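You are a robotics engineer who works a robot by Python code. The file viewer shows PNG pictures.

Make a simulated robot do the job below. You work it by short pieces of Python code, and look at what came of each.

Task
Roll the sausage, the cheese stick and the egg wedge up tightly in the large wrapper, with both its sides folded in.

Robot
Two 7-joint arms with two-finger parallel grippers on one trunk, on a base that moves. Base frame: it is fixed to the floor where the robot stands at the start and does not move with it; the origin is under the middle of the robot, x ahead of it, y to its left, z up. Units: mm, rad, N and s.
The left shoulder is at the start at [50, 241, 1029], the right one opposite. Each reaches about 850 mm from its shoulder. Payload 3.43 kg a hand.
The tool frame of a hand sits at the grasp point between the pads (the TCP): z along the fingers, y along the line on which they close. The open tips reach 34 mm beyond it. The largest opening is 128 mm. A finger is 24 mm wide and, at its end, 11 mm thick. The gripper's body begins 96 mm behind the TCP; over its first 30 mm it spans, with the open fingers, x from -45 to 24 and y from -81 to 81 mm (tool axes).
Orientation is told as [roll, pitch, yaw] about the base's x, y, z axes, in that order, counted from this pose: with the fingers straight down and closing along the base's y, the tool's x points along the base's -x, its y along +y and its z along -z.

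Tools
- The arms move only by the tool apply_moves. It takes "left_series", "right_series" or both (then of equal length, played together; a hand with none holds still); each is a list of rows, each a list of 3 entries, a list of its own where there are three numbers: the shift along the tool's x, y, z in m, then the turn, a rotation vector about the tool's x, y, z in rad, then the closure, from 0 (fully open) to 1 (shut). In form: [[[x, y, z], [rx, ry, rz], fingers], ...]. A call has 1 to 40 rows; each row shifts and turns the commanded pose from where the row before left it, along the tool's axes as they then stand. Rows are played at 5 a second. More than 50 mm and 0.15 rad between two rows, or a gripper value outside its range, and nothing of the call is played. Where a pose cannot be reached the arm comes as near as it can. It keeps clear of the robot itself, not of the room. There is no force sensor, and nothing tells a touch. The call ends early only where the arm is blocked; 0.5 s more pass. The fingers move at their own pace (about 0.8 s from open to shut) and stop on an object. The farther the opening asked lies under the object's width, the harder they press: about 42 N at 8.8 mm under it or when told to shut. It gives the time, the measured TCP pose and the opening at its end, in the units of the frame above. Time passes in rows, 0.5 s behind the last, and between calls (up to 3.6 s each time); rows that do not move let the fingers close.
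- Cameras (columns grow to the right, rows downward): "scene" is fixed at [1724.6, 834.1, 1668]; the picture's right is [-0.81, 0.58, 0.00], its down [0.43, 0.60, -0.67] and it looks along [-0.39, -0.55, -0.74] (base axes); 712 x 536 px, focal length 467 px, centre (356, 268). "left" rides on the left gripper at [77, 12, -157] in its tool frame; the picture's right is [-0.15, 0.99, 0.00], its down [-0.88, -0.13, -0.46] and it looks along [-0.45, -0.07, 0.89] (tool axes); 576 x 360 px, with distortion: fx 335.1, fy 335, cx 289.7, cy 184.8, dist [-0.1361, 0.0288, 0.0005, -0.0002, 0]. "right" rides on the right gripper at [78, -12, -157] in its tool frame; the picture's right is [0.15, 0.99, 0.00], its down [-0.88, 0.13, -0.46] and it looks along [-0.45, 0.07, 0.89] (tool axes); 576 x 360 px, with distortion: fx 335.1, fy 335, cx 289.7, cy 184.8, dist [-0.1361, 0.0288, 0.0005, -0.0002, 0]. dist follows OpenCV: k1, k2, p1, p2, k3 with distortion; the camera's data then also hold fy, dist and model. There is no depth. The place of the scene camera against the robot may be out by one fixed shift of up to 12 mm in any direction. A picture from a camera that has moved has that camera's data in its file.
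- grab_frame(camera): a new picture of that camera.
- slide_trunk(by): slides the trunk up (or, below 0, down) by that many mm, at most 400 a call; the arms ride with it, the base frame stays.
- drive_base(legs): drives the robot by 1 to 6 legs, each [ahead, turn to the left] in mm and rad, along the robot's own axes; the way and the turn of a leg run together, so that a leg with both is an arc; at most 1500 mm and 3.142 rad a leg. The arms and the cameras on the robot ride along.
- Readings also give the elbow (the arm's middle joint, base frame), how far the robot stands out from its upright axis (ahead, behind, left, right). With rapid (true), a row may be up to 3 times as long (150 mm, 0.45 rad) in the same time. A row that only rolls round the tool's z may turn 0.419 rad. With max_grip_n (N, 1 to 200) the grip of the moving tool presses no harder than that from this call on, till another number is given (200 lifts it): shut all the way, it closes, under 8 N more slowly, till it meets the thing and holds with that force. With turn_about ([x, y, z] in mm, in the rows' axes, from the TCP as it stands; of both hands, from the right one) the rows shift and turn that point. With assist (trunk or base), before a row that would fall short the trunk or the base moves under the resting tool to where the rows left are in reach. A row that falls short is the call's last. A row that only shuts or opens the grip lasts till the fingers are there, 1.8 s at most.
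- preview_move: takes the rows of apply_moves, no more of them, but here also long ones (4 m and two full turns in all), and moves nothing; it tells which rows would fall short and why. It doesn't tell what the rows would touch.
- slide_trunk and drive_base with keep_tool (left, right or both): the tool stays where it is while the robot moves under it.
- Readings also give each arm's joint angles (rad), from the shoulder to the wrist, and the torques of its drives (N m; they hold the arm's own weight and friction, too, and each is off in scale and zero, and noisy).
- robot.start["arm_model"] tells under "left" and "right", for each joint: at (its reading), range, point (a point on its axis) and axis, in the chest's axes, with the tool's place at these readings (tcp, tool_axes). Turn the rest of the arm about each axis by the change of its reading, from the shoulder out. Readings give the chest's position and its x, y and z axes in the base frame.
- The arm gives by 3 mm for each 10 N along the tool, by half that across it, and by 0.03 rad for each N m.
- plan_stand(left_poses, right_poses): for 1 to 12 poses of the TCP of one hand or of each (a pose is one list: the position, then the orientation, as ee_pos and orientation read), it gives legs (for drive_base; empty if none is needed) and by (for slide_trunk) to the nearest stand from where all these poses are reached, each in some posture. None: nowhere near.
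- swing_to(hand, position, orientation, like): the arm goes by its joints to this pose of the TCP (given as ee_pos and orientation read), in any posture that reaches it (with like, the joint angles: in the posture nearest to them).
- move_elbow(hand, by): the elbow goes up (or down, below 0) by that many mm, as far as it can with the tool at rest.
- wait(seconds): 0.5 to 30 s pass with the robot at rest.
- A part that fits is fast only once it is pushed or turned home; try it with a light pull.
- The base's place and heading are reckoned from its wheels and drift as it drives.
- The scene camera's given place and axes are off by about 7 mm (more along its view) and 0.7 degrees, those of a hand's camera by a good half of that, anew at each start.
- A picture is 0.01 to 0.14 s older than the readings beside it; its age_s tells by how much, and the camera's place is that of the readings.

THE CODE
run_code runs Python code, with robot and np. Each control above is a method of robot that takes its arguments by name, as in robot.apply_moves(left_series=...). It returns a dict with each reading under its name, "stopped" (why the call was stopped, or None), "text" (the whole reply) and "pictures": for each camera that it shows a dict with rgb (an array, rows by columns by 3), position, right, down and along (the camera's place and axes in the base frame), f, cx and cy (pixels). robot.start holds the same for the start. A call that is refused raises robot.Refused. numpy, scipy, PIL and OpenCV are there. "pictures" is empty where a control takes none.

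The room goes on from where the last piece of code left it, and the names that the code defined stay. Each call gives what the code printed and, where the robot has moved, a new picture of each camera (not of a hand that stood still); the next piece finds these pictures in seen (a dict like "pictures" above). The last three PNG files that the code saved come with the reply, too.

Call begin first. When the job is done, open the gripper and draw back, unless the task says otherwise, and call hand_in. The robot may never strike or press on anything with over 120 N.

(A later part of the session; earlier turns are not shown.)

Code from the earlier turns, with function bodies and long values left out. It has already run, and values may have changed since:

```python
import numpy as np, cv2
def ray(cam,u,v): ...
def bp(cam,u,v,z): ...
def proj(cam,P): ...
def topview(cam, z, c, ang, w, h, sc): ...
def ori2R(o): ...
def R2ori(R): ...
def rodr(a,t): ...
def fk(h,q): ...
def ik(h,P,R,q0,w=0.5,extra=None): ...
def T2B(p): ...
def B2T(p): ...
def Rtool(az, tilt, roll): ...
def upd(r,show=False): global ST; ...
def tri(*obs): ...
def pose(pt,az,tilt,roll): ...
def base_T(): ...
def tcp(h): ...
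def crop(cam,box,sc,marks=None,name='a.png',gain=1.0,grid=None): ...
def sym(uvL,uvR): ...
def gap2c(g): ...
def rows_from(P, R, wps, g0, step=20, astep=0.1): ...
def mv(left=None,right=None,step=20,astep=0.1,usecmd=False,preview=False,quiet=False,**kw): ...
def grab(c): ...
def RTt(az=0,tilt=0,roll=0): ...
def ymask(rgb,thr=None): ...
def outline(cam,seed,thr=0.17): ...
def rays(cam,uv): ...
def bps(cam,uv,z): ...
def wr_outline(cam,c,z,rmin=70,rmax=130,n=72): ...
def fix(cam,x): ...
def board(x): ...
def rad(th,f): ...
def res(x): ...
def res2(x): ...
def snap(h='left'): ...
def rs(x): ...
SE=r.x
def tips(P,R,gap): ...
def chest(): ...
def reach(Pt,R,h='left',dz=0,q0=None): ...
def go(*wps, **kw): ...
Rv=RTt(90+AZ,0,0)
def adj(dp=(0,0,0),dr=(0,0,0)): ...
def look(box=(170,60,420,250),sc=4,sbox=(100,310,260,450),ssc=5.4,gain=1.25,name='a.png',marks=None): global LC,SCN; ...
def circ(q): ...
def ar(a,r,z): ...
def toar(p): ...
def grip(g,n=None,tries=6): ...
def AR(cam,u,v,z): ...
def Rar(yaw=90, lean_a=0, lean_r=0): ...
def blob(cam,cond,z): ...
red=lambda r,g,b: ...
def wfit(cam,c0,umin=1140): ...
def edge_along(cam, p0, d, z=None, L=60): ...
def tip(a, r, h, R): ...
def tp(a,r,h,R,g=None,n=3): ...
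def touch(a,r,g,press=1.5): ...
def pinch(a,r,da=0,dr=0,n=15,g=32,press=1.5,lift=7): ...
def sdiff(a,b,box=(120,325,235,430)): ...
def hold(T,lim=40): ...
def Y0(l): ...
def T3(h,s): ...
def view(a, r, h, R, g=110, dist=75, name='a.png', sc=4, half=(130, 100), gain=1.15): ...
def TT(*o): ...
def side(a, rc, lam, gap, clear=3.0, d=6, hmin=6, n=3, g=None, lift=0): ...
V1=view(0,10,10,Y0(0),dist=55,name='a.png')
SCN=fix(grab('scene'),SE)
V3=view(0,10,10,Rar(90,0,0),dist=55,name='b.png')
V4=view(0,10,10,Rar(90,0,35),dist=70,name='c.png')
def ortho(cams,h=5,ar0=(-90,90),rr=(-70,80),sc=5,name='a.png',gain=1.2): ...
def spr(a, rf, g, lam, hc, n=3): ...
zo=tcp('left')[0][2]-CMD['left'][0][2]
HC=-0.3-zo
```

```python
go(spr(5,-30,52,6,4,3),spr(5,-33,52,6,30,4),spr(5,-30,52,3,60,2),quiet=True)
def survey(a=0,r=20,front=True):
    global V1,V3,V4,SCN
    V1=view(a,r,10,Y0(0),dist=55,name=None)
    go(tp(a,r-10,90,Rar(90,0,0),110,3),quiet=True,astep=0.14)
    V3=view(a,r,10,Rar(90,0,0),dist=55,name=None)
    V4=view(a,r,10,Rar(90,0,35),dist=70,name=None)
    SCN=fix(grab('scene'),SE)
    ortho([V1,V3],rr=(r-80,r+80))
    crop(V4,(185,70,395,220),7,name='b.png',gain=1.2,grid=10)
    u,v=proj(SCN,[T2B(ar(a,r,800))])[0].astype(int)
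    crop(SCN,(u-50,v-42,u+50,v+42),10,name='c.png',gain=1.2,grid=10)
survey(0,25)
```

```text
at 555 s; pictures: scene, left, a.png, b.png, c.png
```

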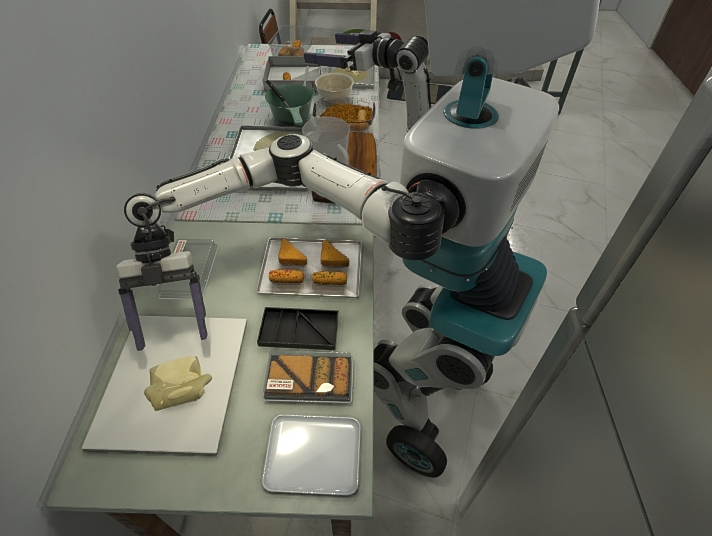

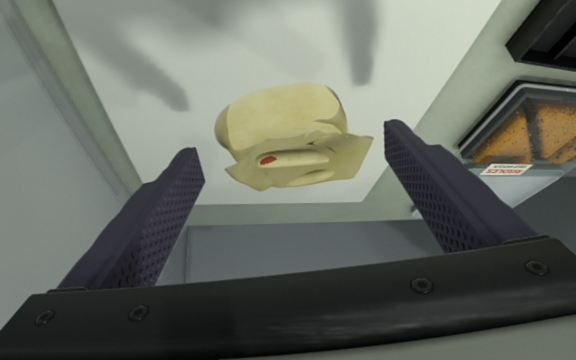

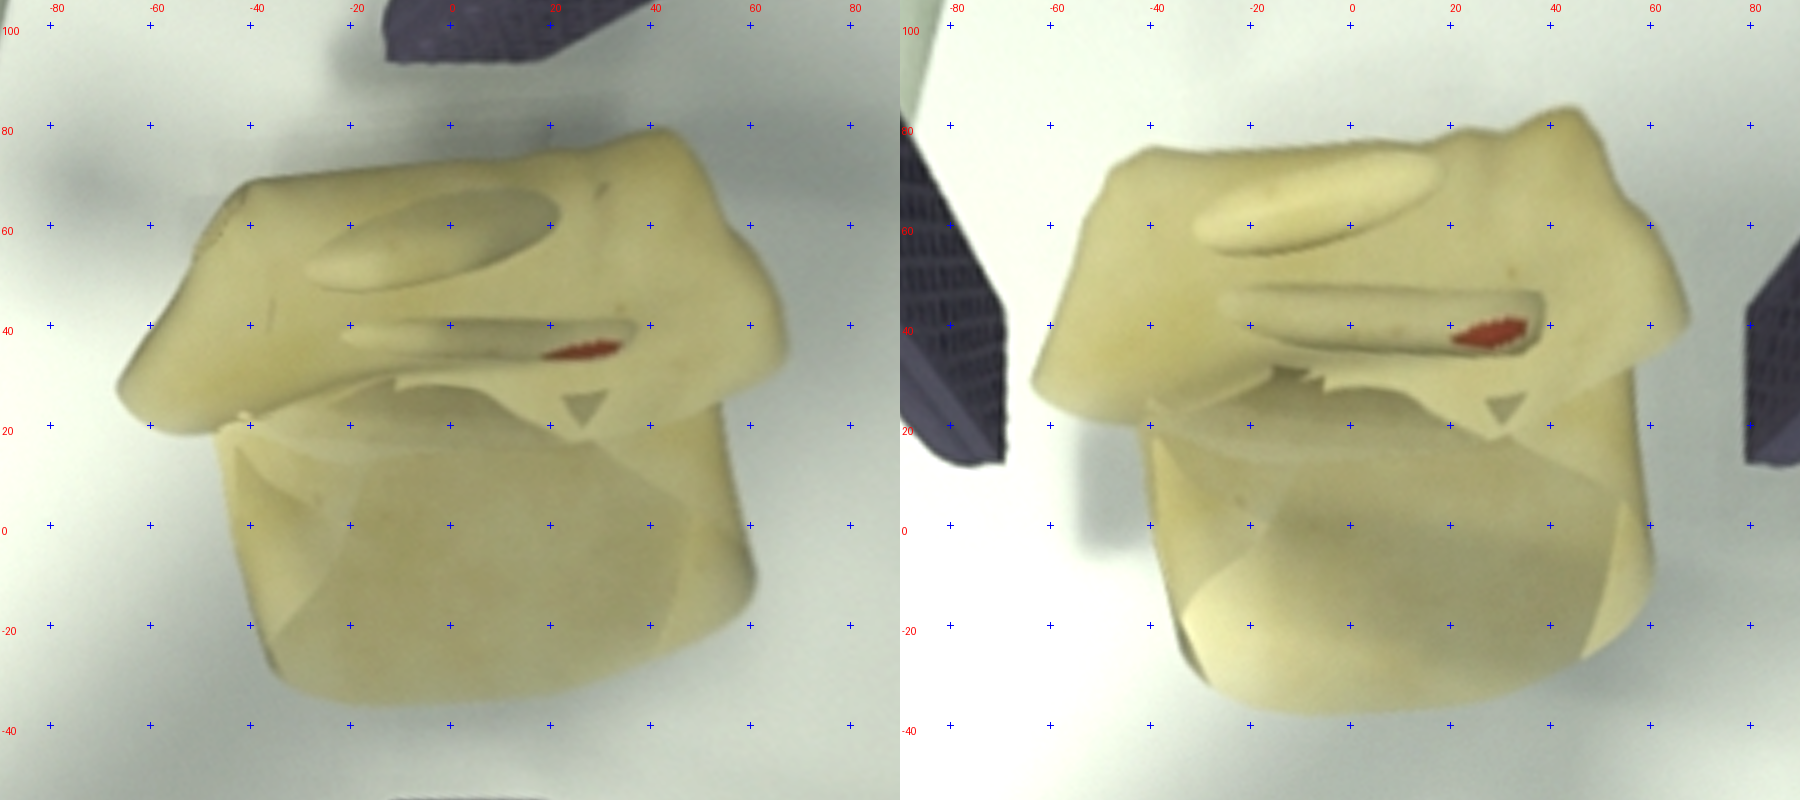

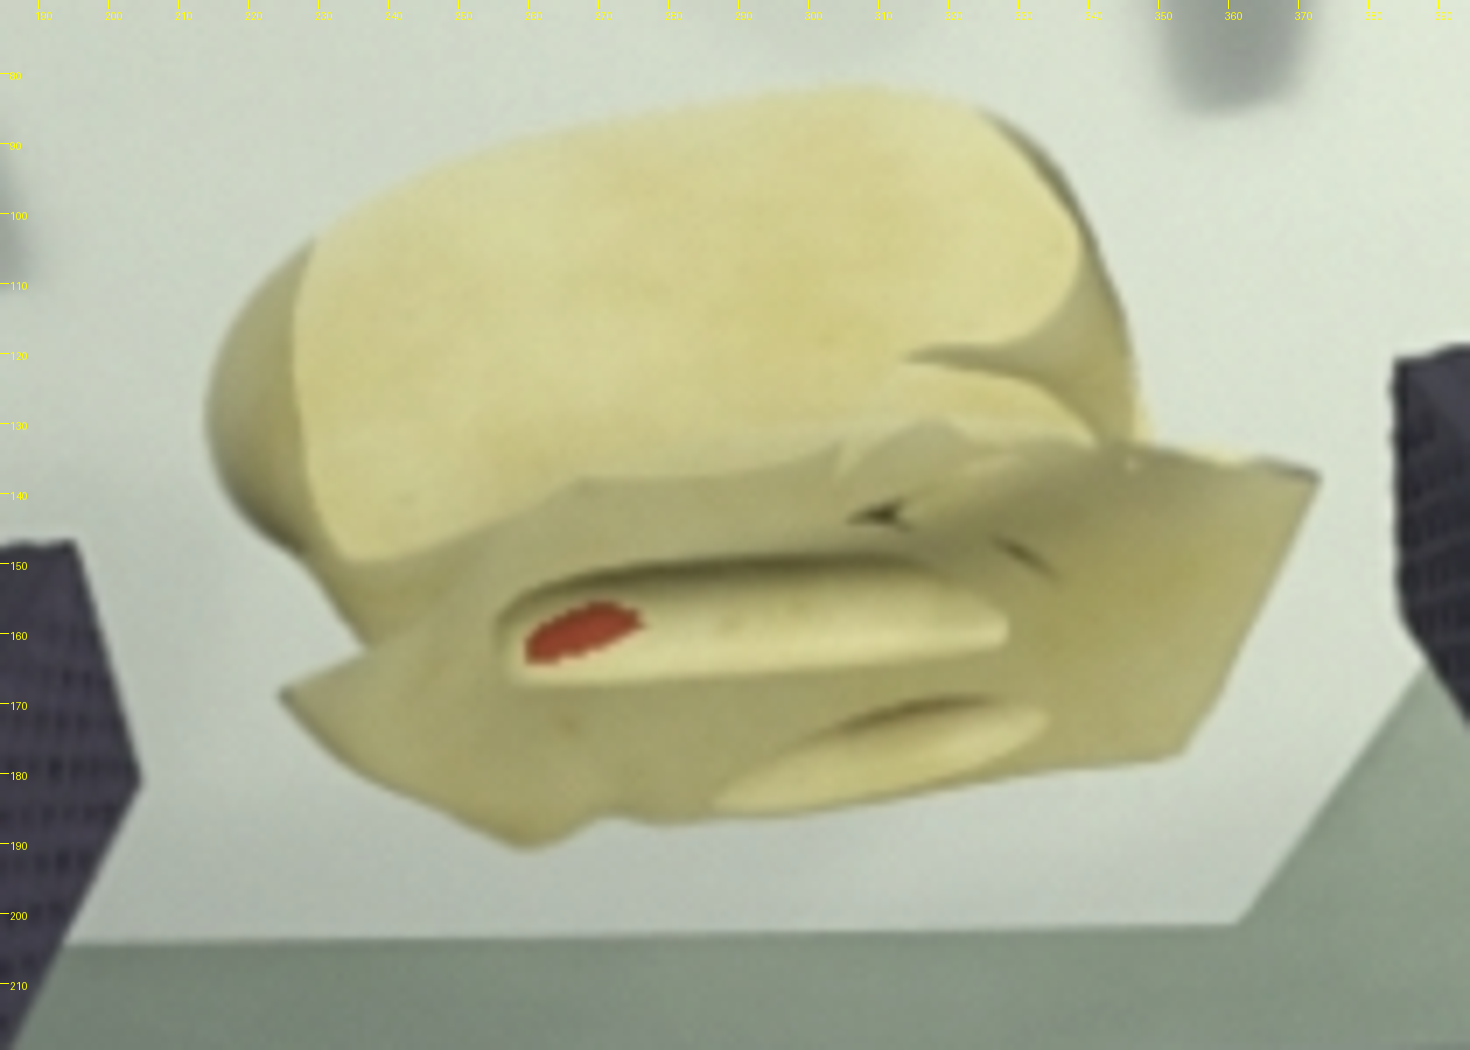

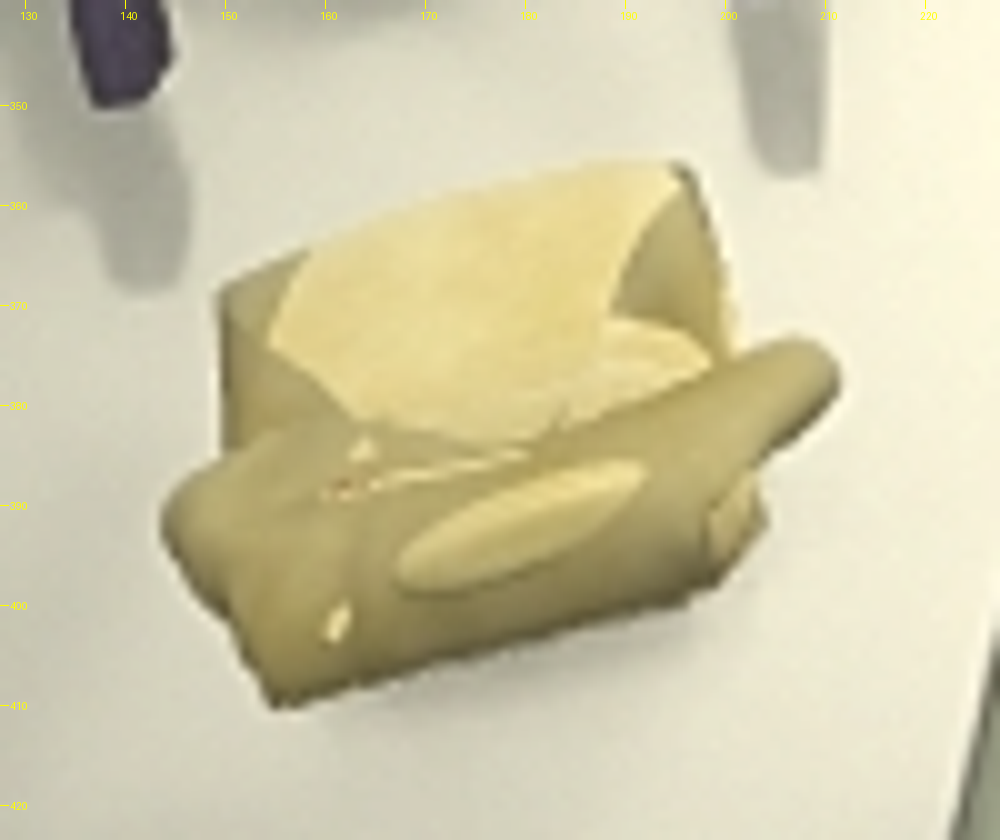

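```python
print('saus',TT((V3,*proj(V3,[T2B(ar(27,38,798.2))])[0]),(V4,268,160)))
go(tp(4,58,70,Rv,128,4),quiet=True,max_grip_n=200)
go(tp(4,58,28,Rv,128,4))
look(box=(130,40,450,260),sc=3.5,sbox=(120,340,230,430),ssc=8)
```

```text
saus (array([26. , 34.5, 12.9]), [0.1, 0.1])
left T [1237.05 1285.52  856.4 ] err [-0.47 -2.29  1.2 ] aerr [ 0.02 -0.11 -0.01] gap 128.0 q [ 1.81  0.23  1.83  1.48 -1.84 -1.29  0.72] cz 1106.0
at 558 s; pictures: scene, left, a.png
```

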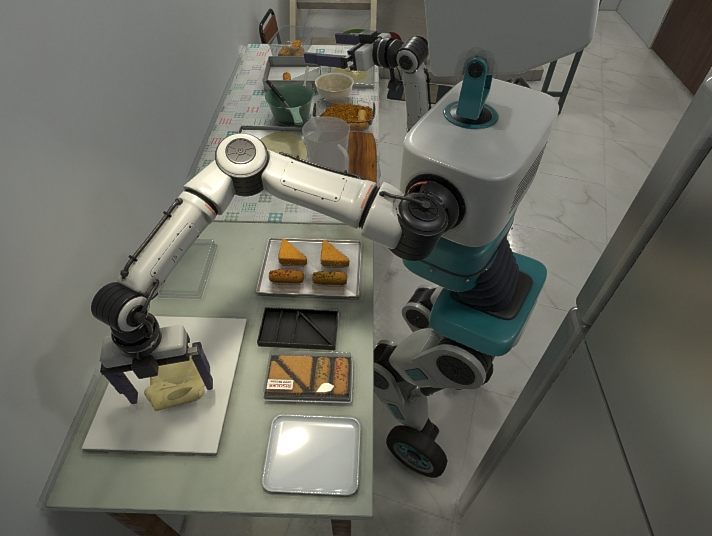

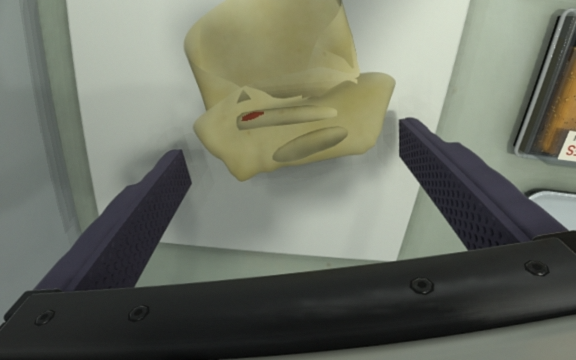

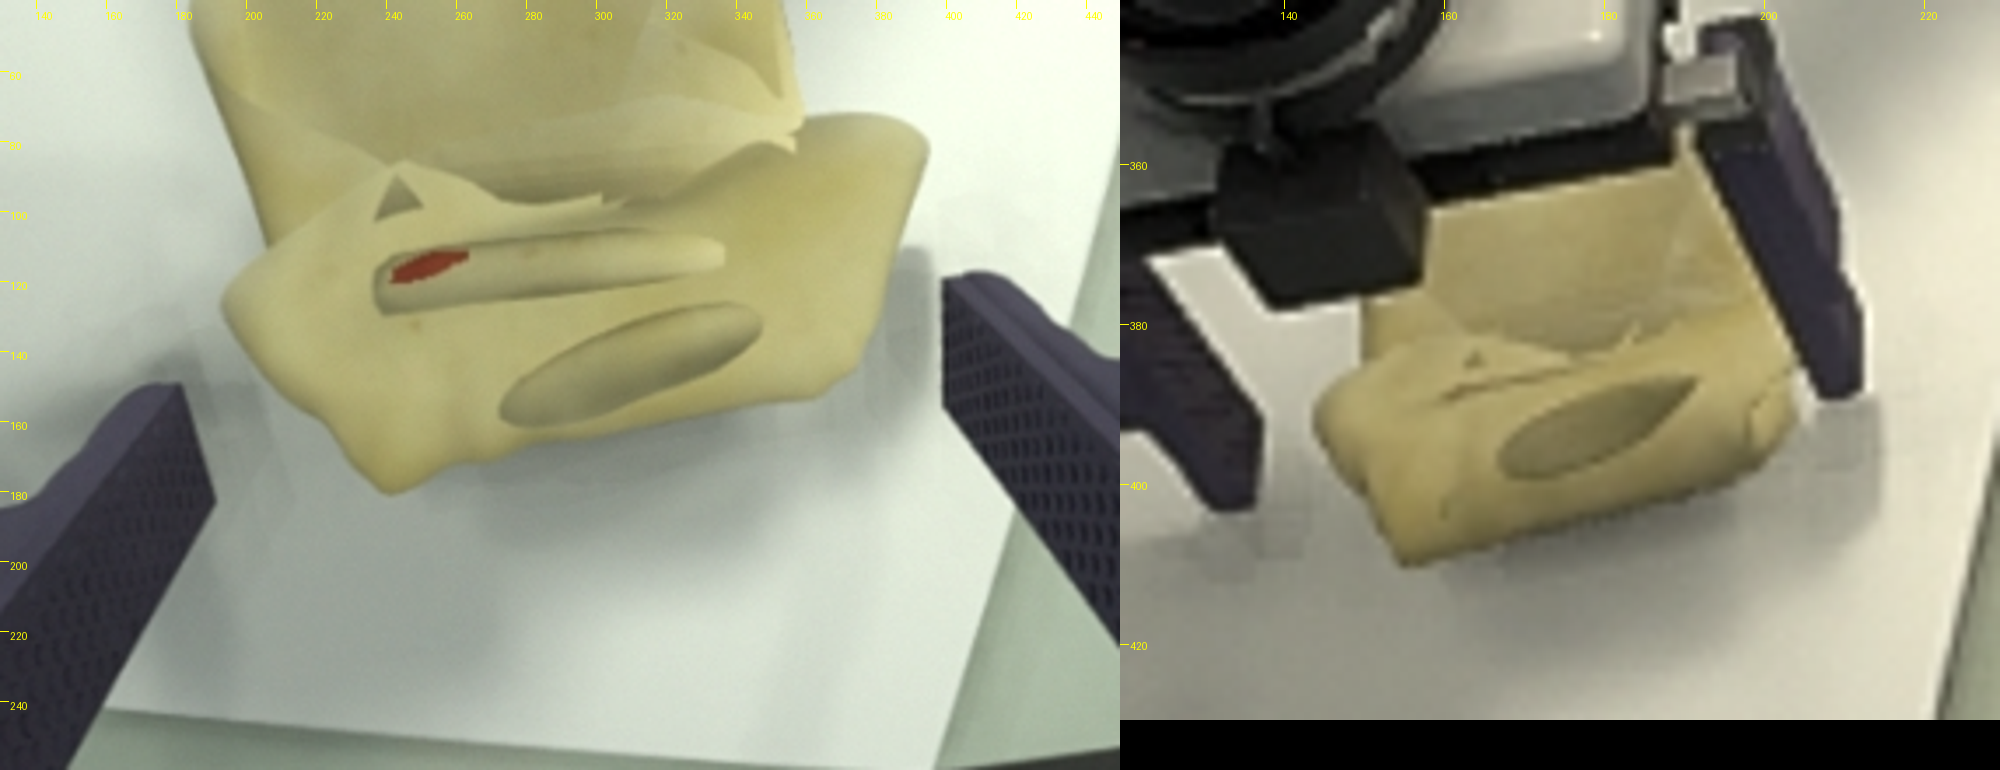

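```python
go(tp(2,44,28,Rv,116,4),max_grip_n=200,quiet=True)
go(tp(2,43,19,Rv,110,3),tp(2,42,12,Rv,100,4),(None,None,100,1),max_grip_n=6)
look(box=(130,40,450,260),sc=3.5,sbox=(120,340,230,430),ssc=8)
```

```text
left T [1240.23 1270.24  841.3 ] err [ 1.34 -1.5   2.1 ] aerr [ 0.14 -0.09 -0.01] gap 100.0 q [ 1.78  0.19  1.87  1.49 -1.81 -1.26  0.74] cz 1108.0
at 562 s; pictures: scene, left, a.png
```

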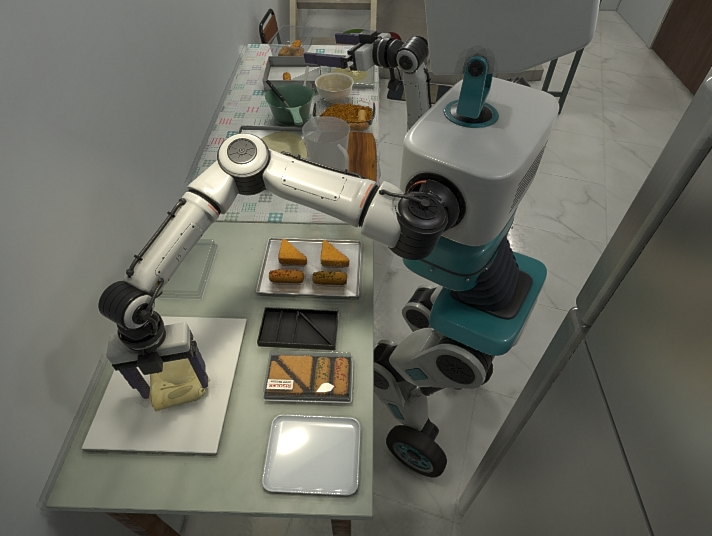

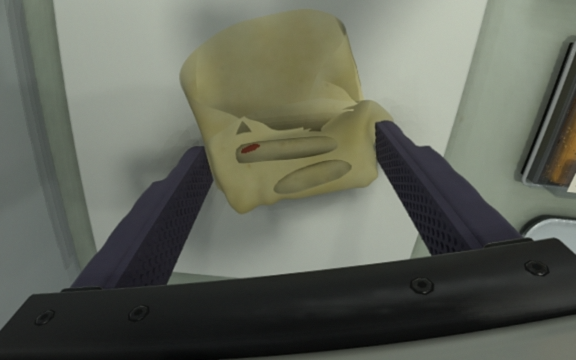

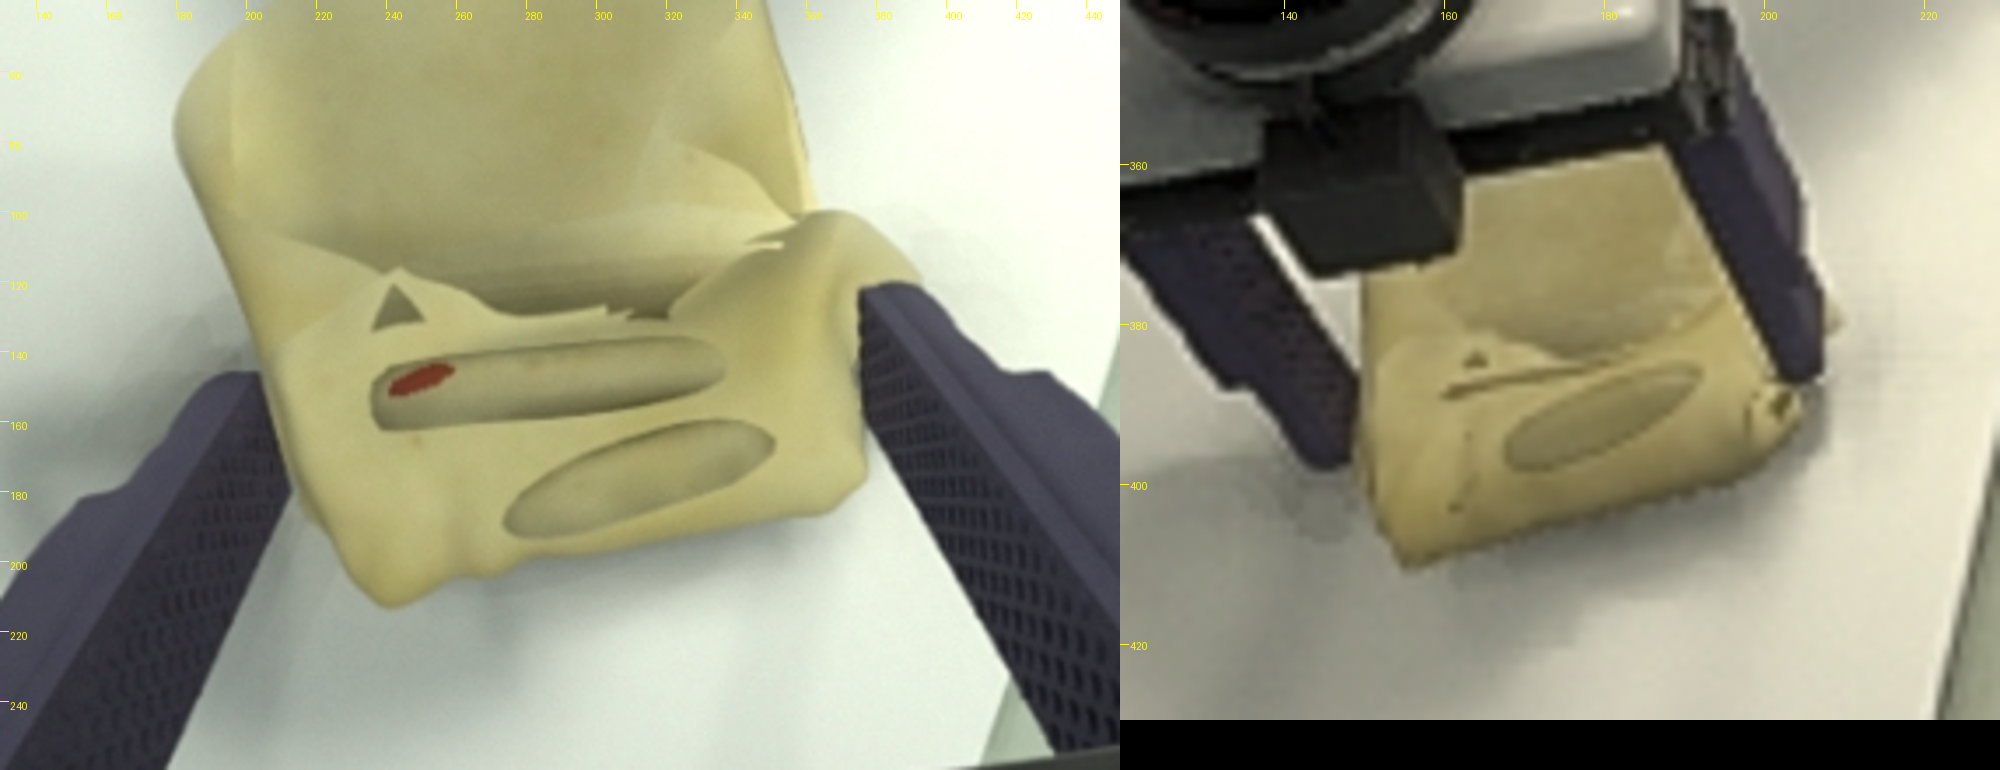

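```python
go(tp(-4,42,15,Rv,112,2),tp(-11,40,16,Rv,128,3),tp(-11,34,12,Rv,128,3),tp(-11,32,2,Rv,128,4),max_grip_n=200)
look(box=(130,40,450,260),sc=3.5,sbox=(120,340,230,430),ssc=8)
```

```text
left T [1228.57 1256.99  830.6 ] err [ 0.31 -2.26  1.4 ] aerr [ 0.11  0.02 -0.13] gap 127.9 q [ 1.77  0.15  1.9   1.56 -1.79 -1.22  0.72] cz 1108.1
at 565 s; pictures: scene, left, a.png
```

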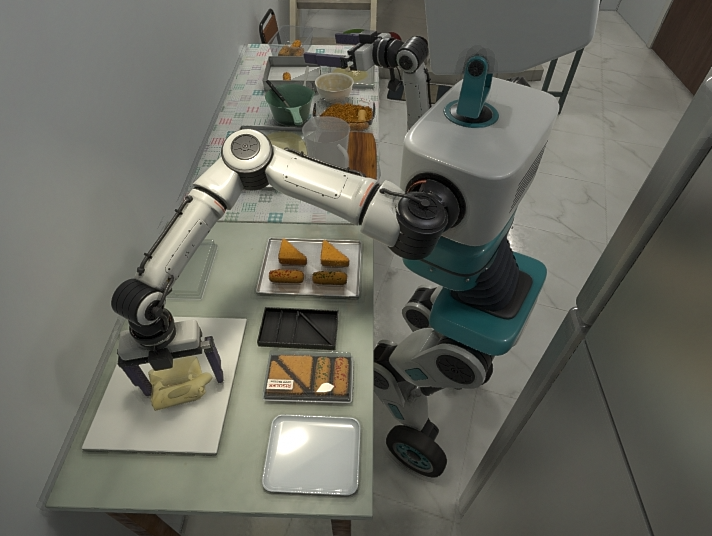

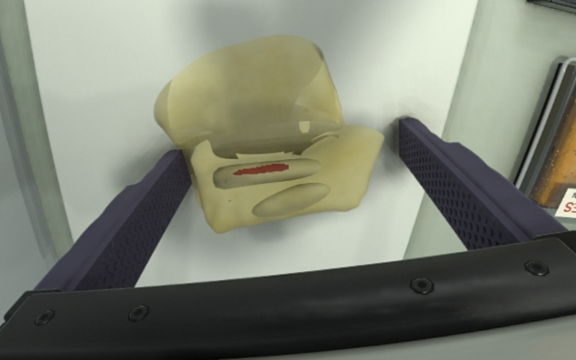

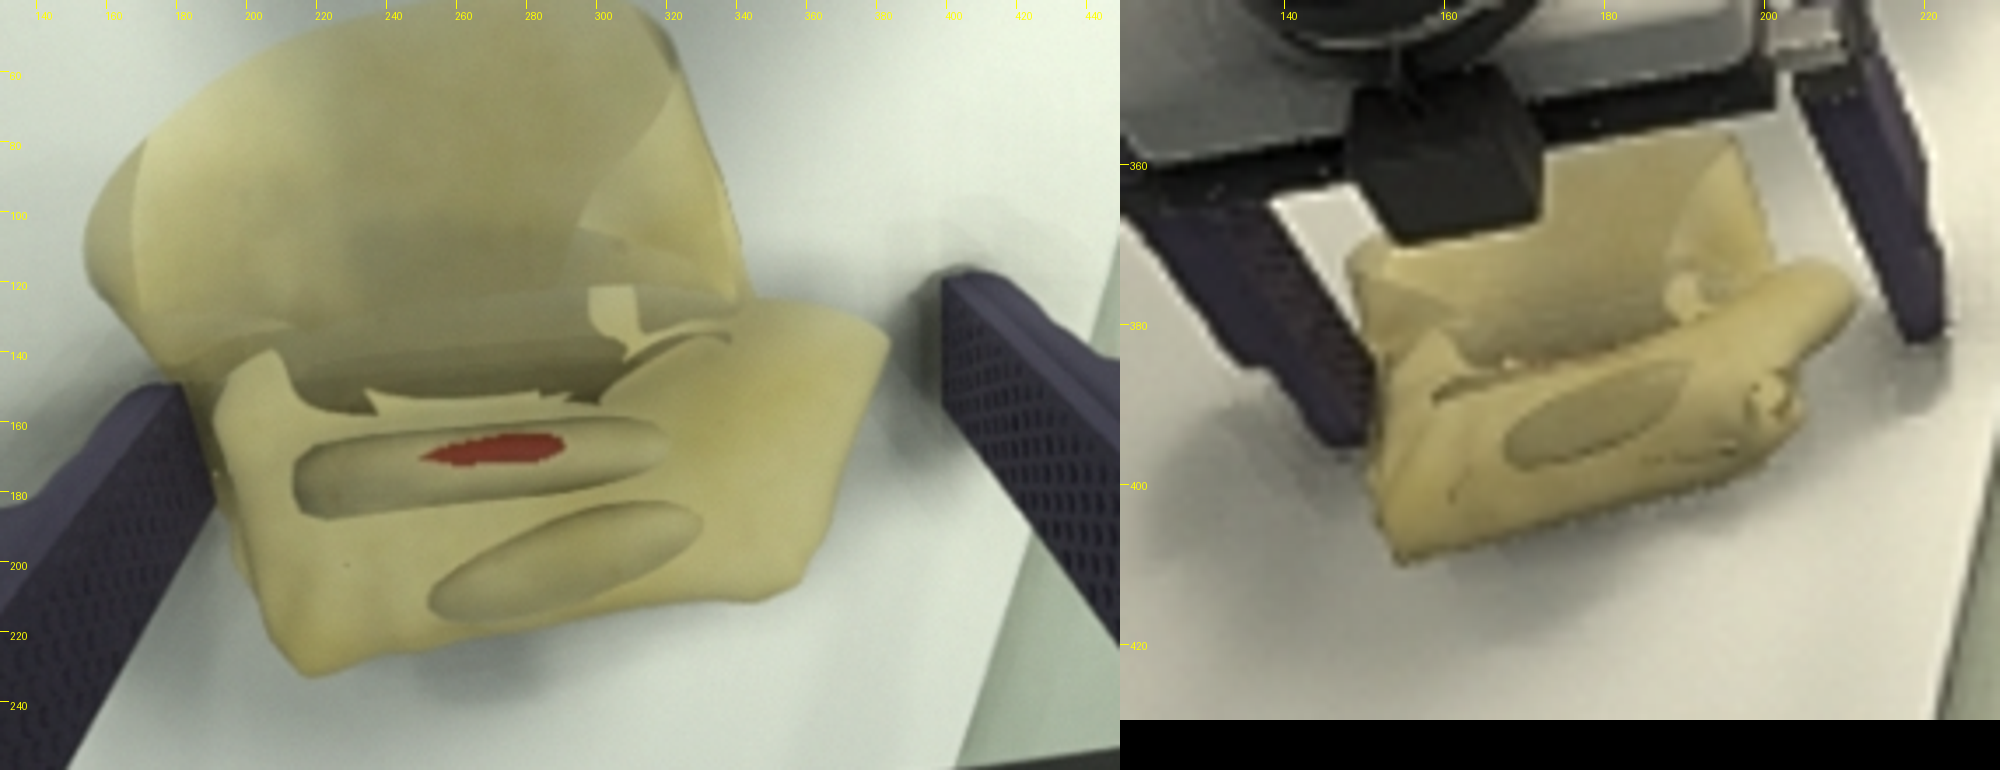

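```python
go(tp(-5,32,2.5,Rv,114,5),tp(0,33,3,Rv,100,5),tp(3,34,3.5,Rv,90,4),(None,None,90,1),max_grip_n=6)
look(box=(130,40,450,260),sc=3.5,sbox=(120,340,230,430),ssc=8)
```

```text
left T [1241.28 1261.74  832.  ] err [-0.25 -2.38  1.3 ] aerr [ 0.1   0.08 -0.19] gap 89.7 q [ 1.76  0.18  1.89  1.49 -1.8  -1.24  0.75] cz 1108.1
at 573 s; pictures: scene, left, a.png
```

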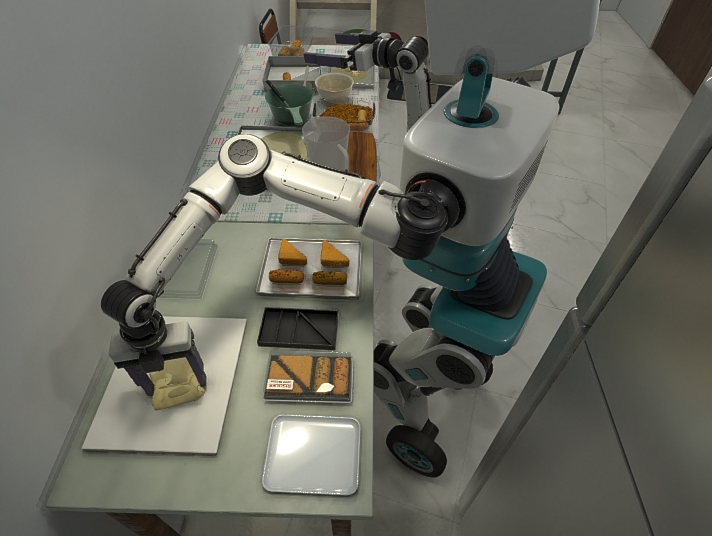

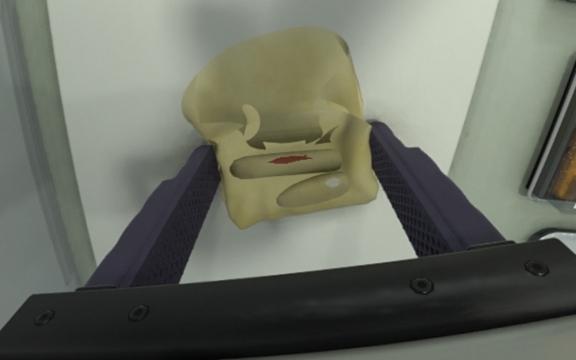

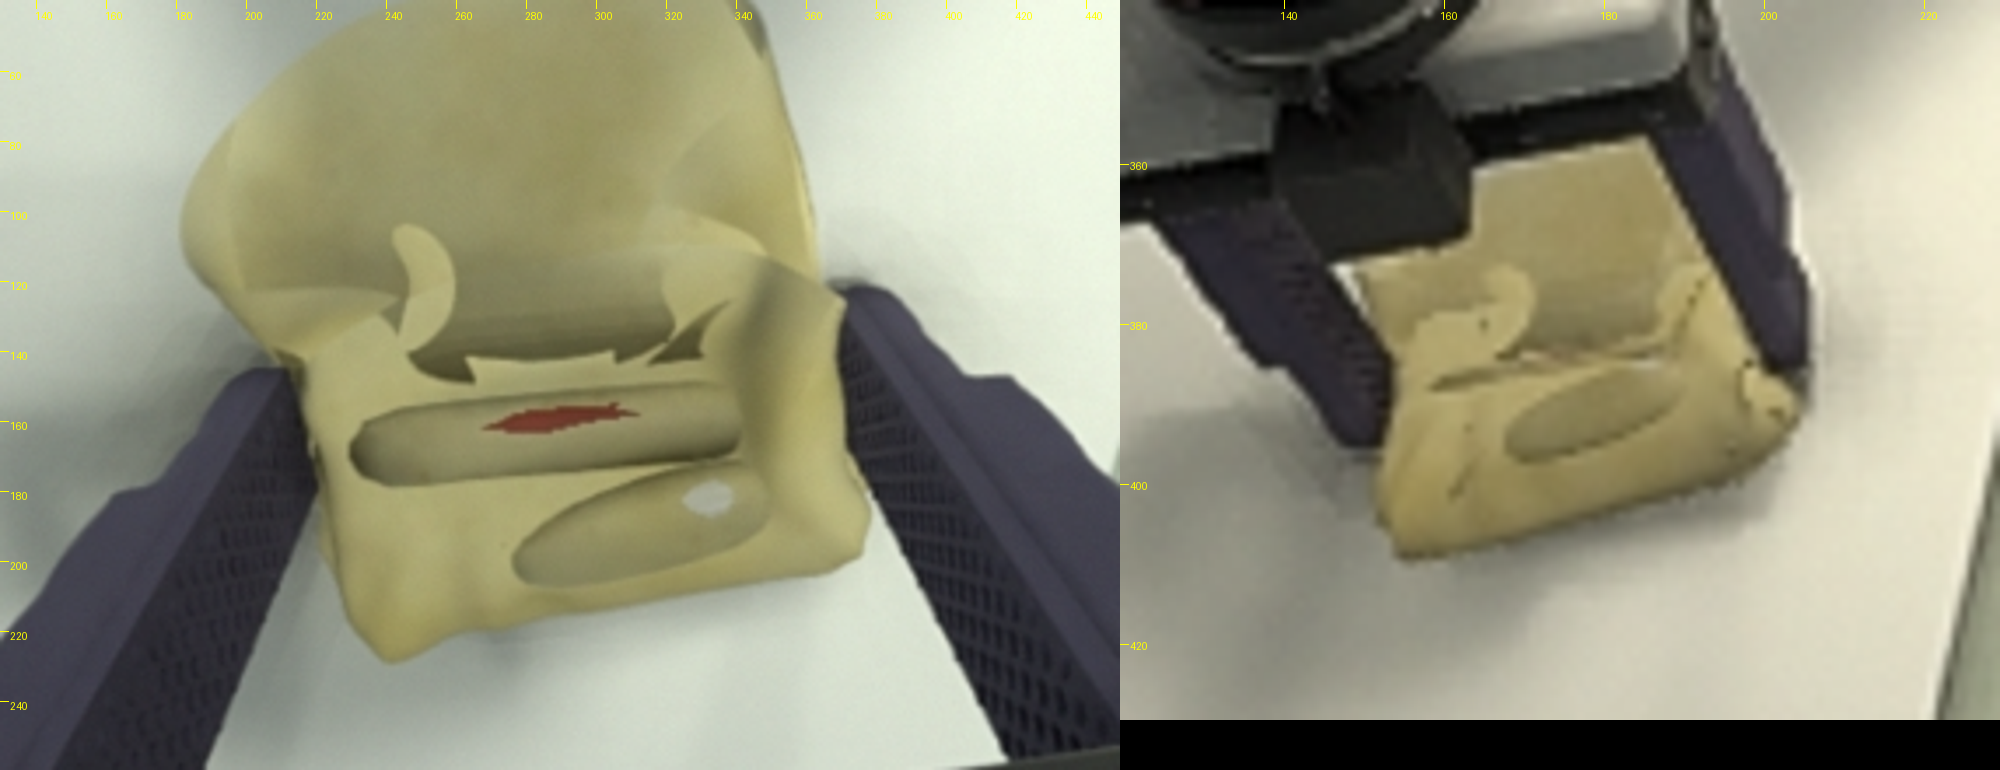

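```python
go(tp(3,35,4,Rv,80,5),(None,None,80,2),max_grip_n=4)
hold(8)
look(box=(130,40,450,260),sc=3.5,sbox=(120,340,230,430),ssc=8)
for l in (-55,55,65):
    R=Rar(90,0,l);print(l,end=' ');mv(left=[(T2B(tip(3,45-0.28*l,14,R)),R,None)],usecmd=True,preview=True)
```

```text
left T [1242.35 1262.81  832.1 ] err [ 1.03 -2.29  0.9 ] aerr [ 0.1   0.08 -0.19] gap 78.8 q [ 1.76  0.18  1.89  1.49 -1.8  -1.24  0.75] cz 1108.1
0 0 0 0 0 2 
-55 10 every row is in reach
55 10 every row is in reach
65 12 every row is in reach
at 584 s; pictures: scene, left, a.png
```

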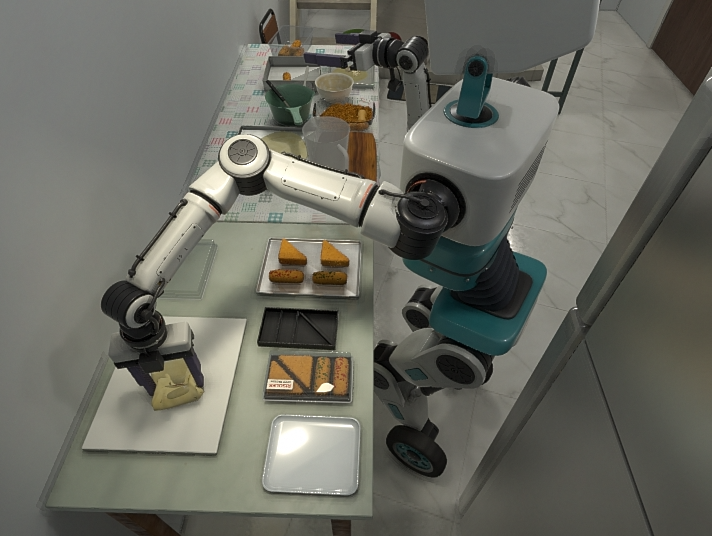

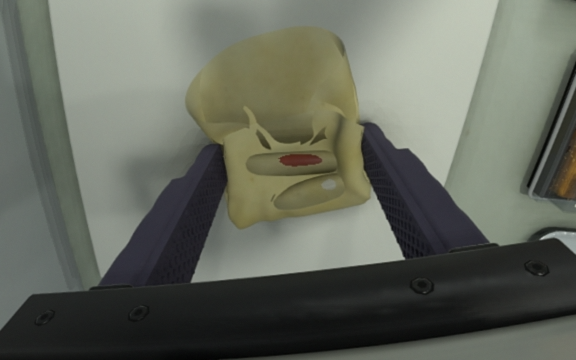

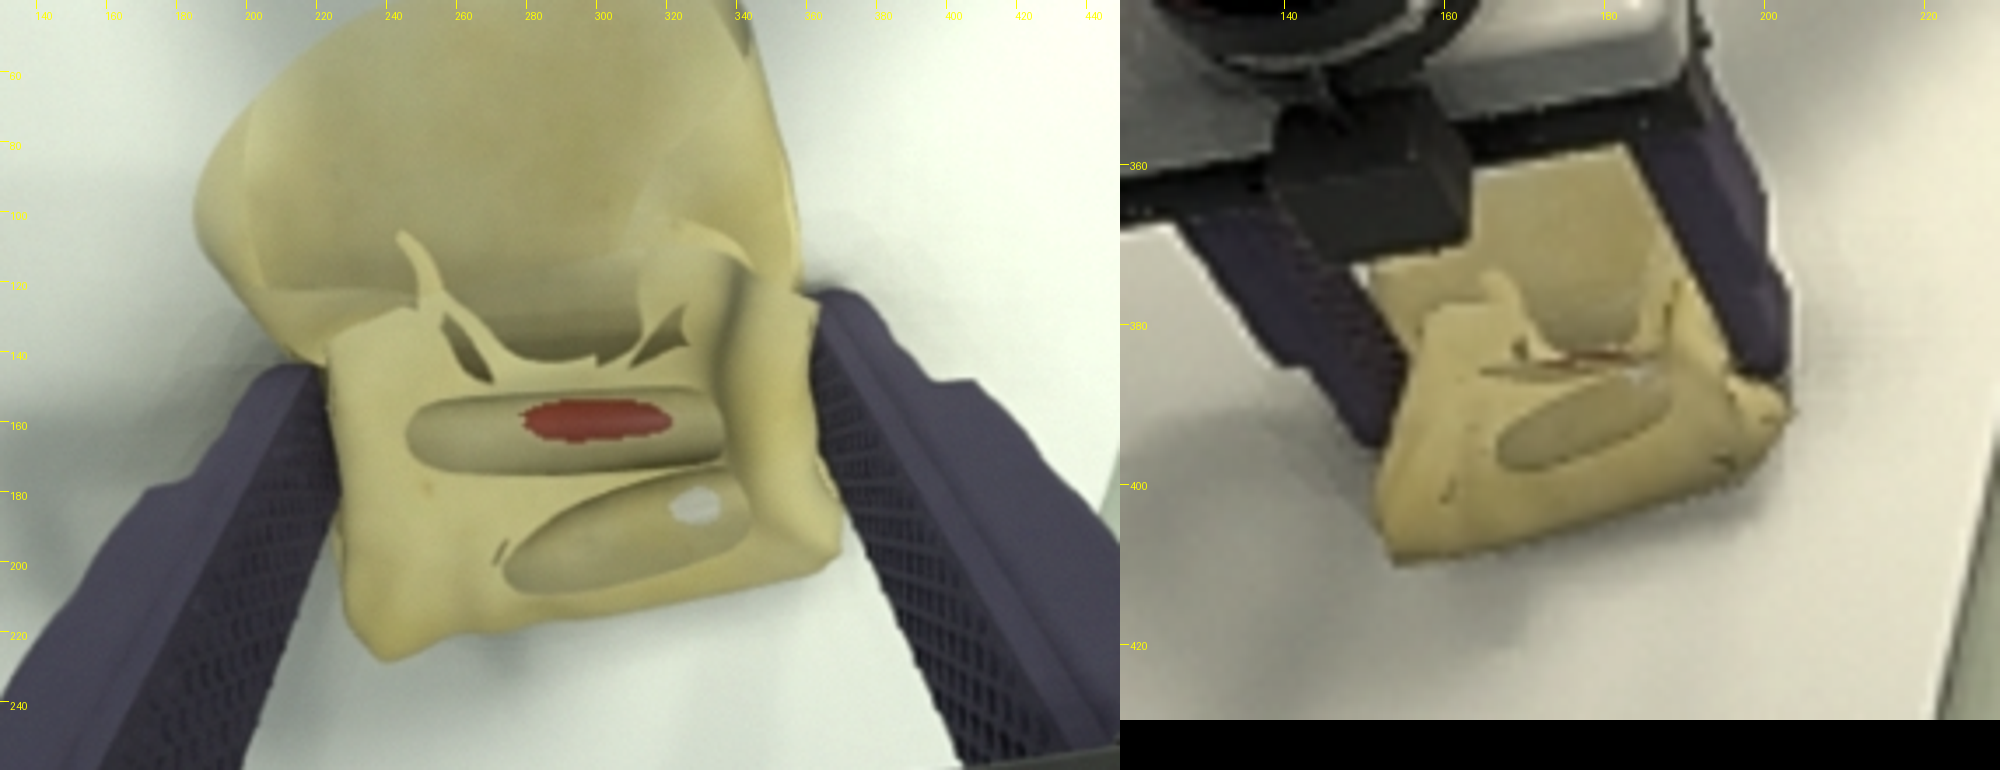

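```python
def E(a,r,h,lam,g=None,n=3): return tp(a,r,h,Rar(90,0,lam),g,n)
go(E(3,35,5,0,88,3),max_grip_n=200,quiet=True)
go(E(3,42,6,10,88),E(3,50,6.5,20,88),quiet=True)
go(E(3,50,6.5,20,66,6),(None,None,66,3),max_grip_n=3)
look(box=(130,30,450,260),sc=3.5,sbox=(120,340,230,430),ssc=8)
```

```text
left T [1242.15 1266.55  832.9 ] err [ 1.53 -1.85  1.25] aerr [ 0.16 -0.24 -0.17] gap 75.5 q [ 1.61 -0.01  1.79  1.48 -1.92 -1.15  0.98] cz 1108.5
at 592 s; pictures: scene, left, a.png
```

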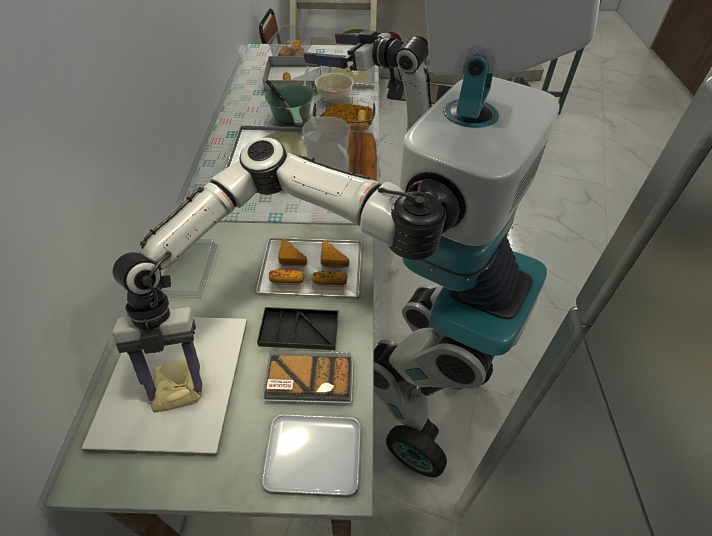

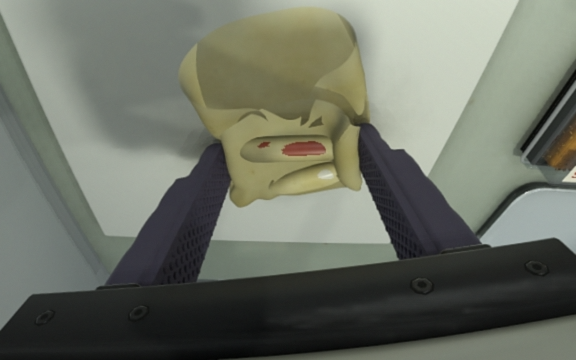

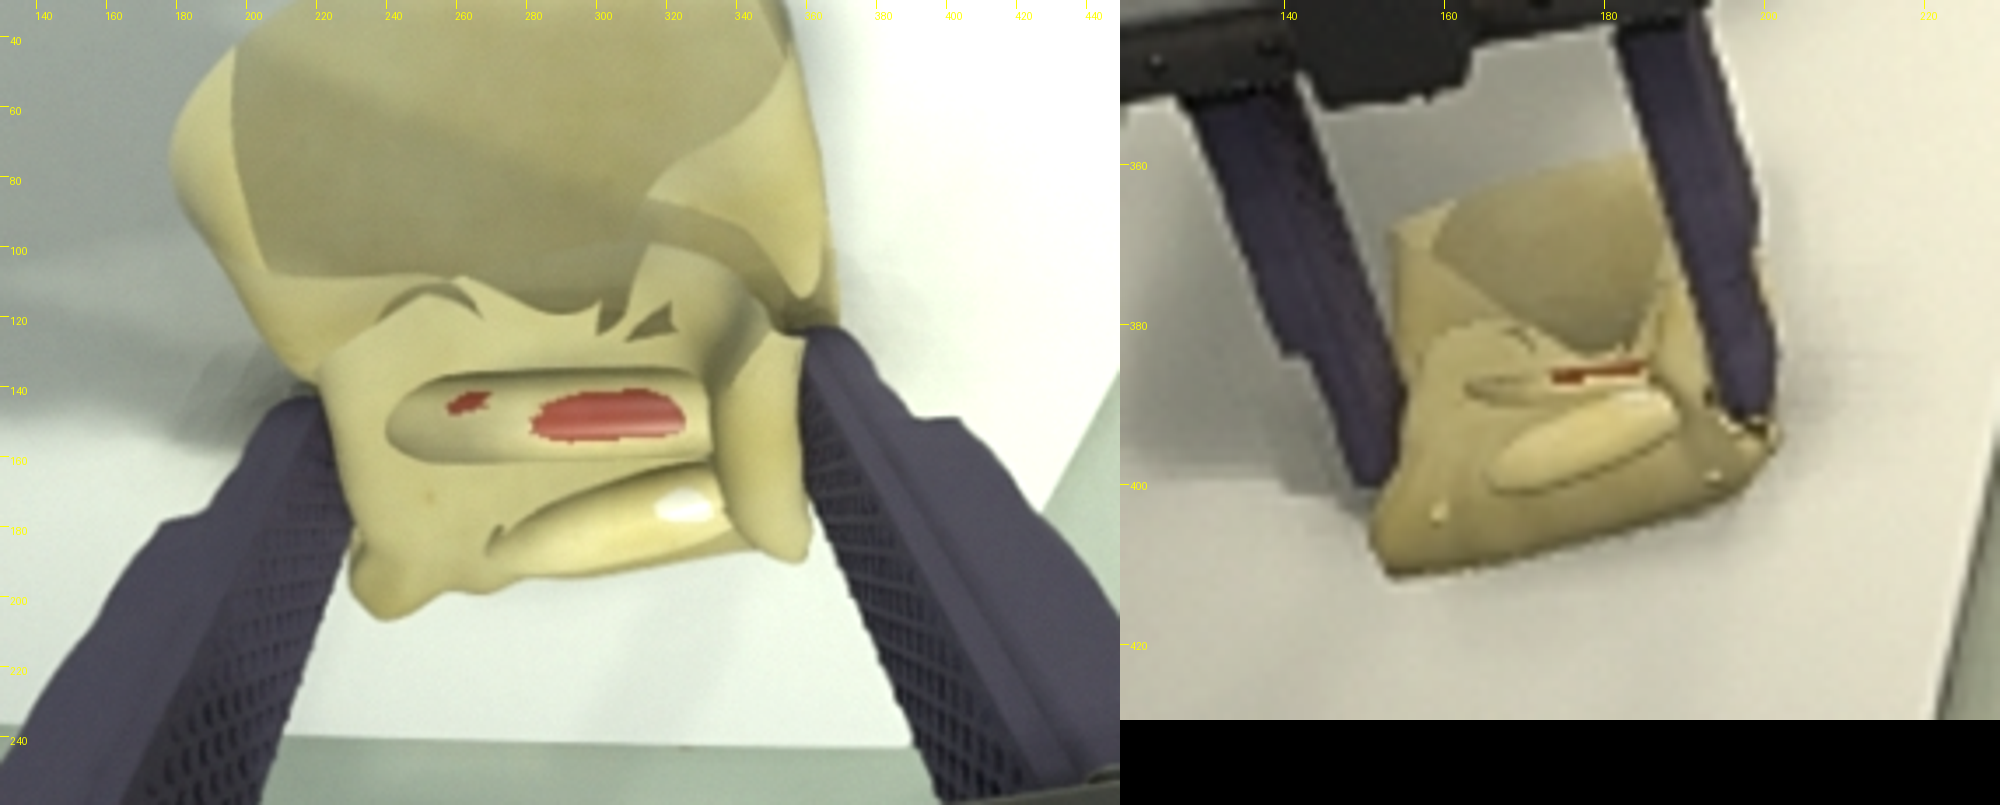

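```python
def rot2(p,piv,deg):
    # rotate (r,h) about piv; deg>0 rolls forward (top moves to -r)
    t=np.radians(deg);d=np.array(p,float)-piv
    return np.array(piv)+[d[0]*np.cos(t)-d[1]*np.sin(t),d[0]*np.sin(t)+d[1]*np.cos(t)]
T0=(50,6.5);piv=(66,4)
w=[]
for th in (-15,-30,-45):
    r_,h_=rot2(T0,piv,th);w.append(E(3,r_,h_,20+th));print(th,r_,h_)
go(*w,max_grip_n=3)
look(box=(130,0,450,260),sc=3.5,sbox=(120,340,230,430),ssc=8)
```

```text
-15 51.19223439213121 10.555919287363002
-30 53.39359353944898 14.165063509461095
-45 56.45405845398161 17.08147545195113
left T [1233.76 1297.46  842.4 ] err [-0.11 -2.68  1.3 ] aerr [-0.06  0.09 -0.23] gap 75.4 q [ 1.9   0.58  1.97  1.31 -1.78 -1.48  0.55] cz 1108.4
at 594 s; pictures: scene, left, a.png
```

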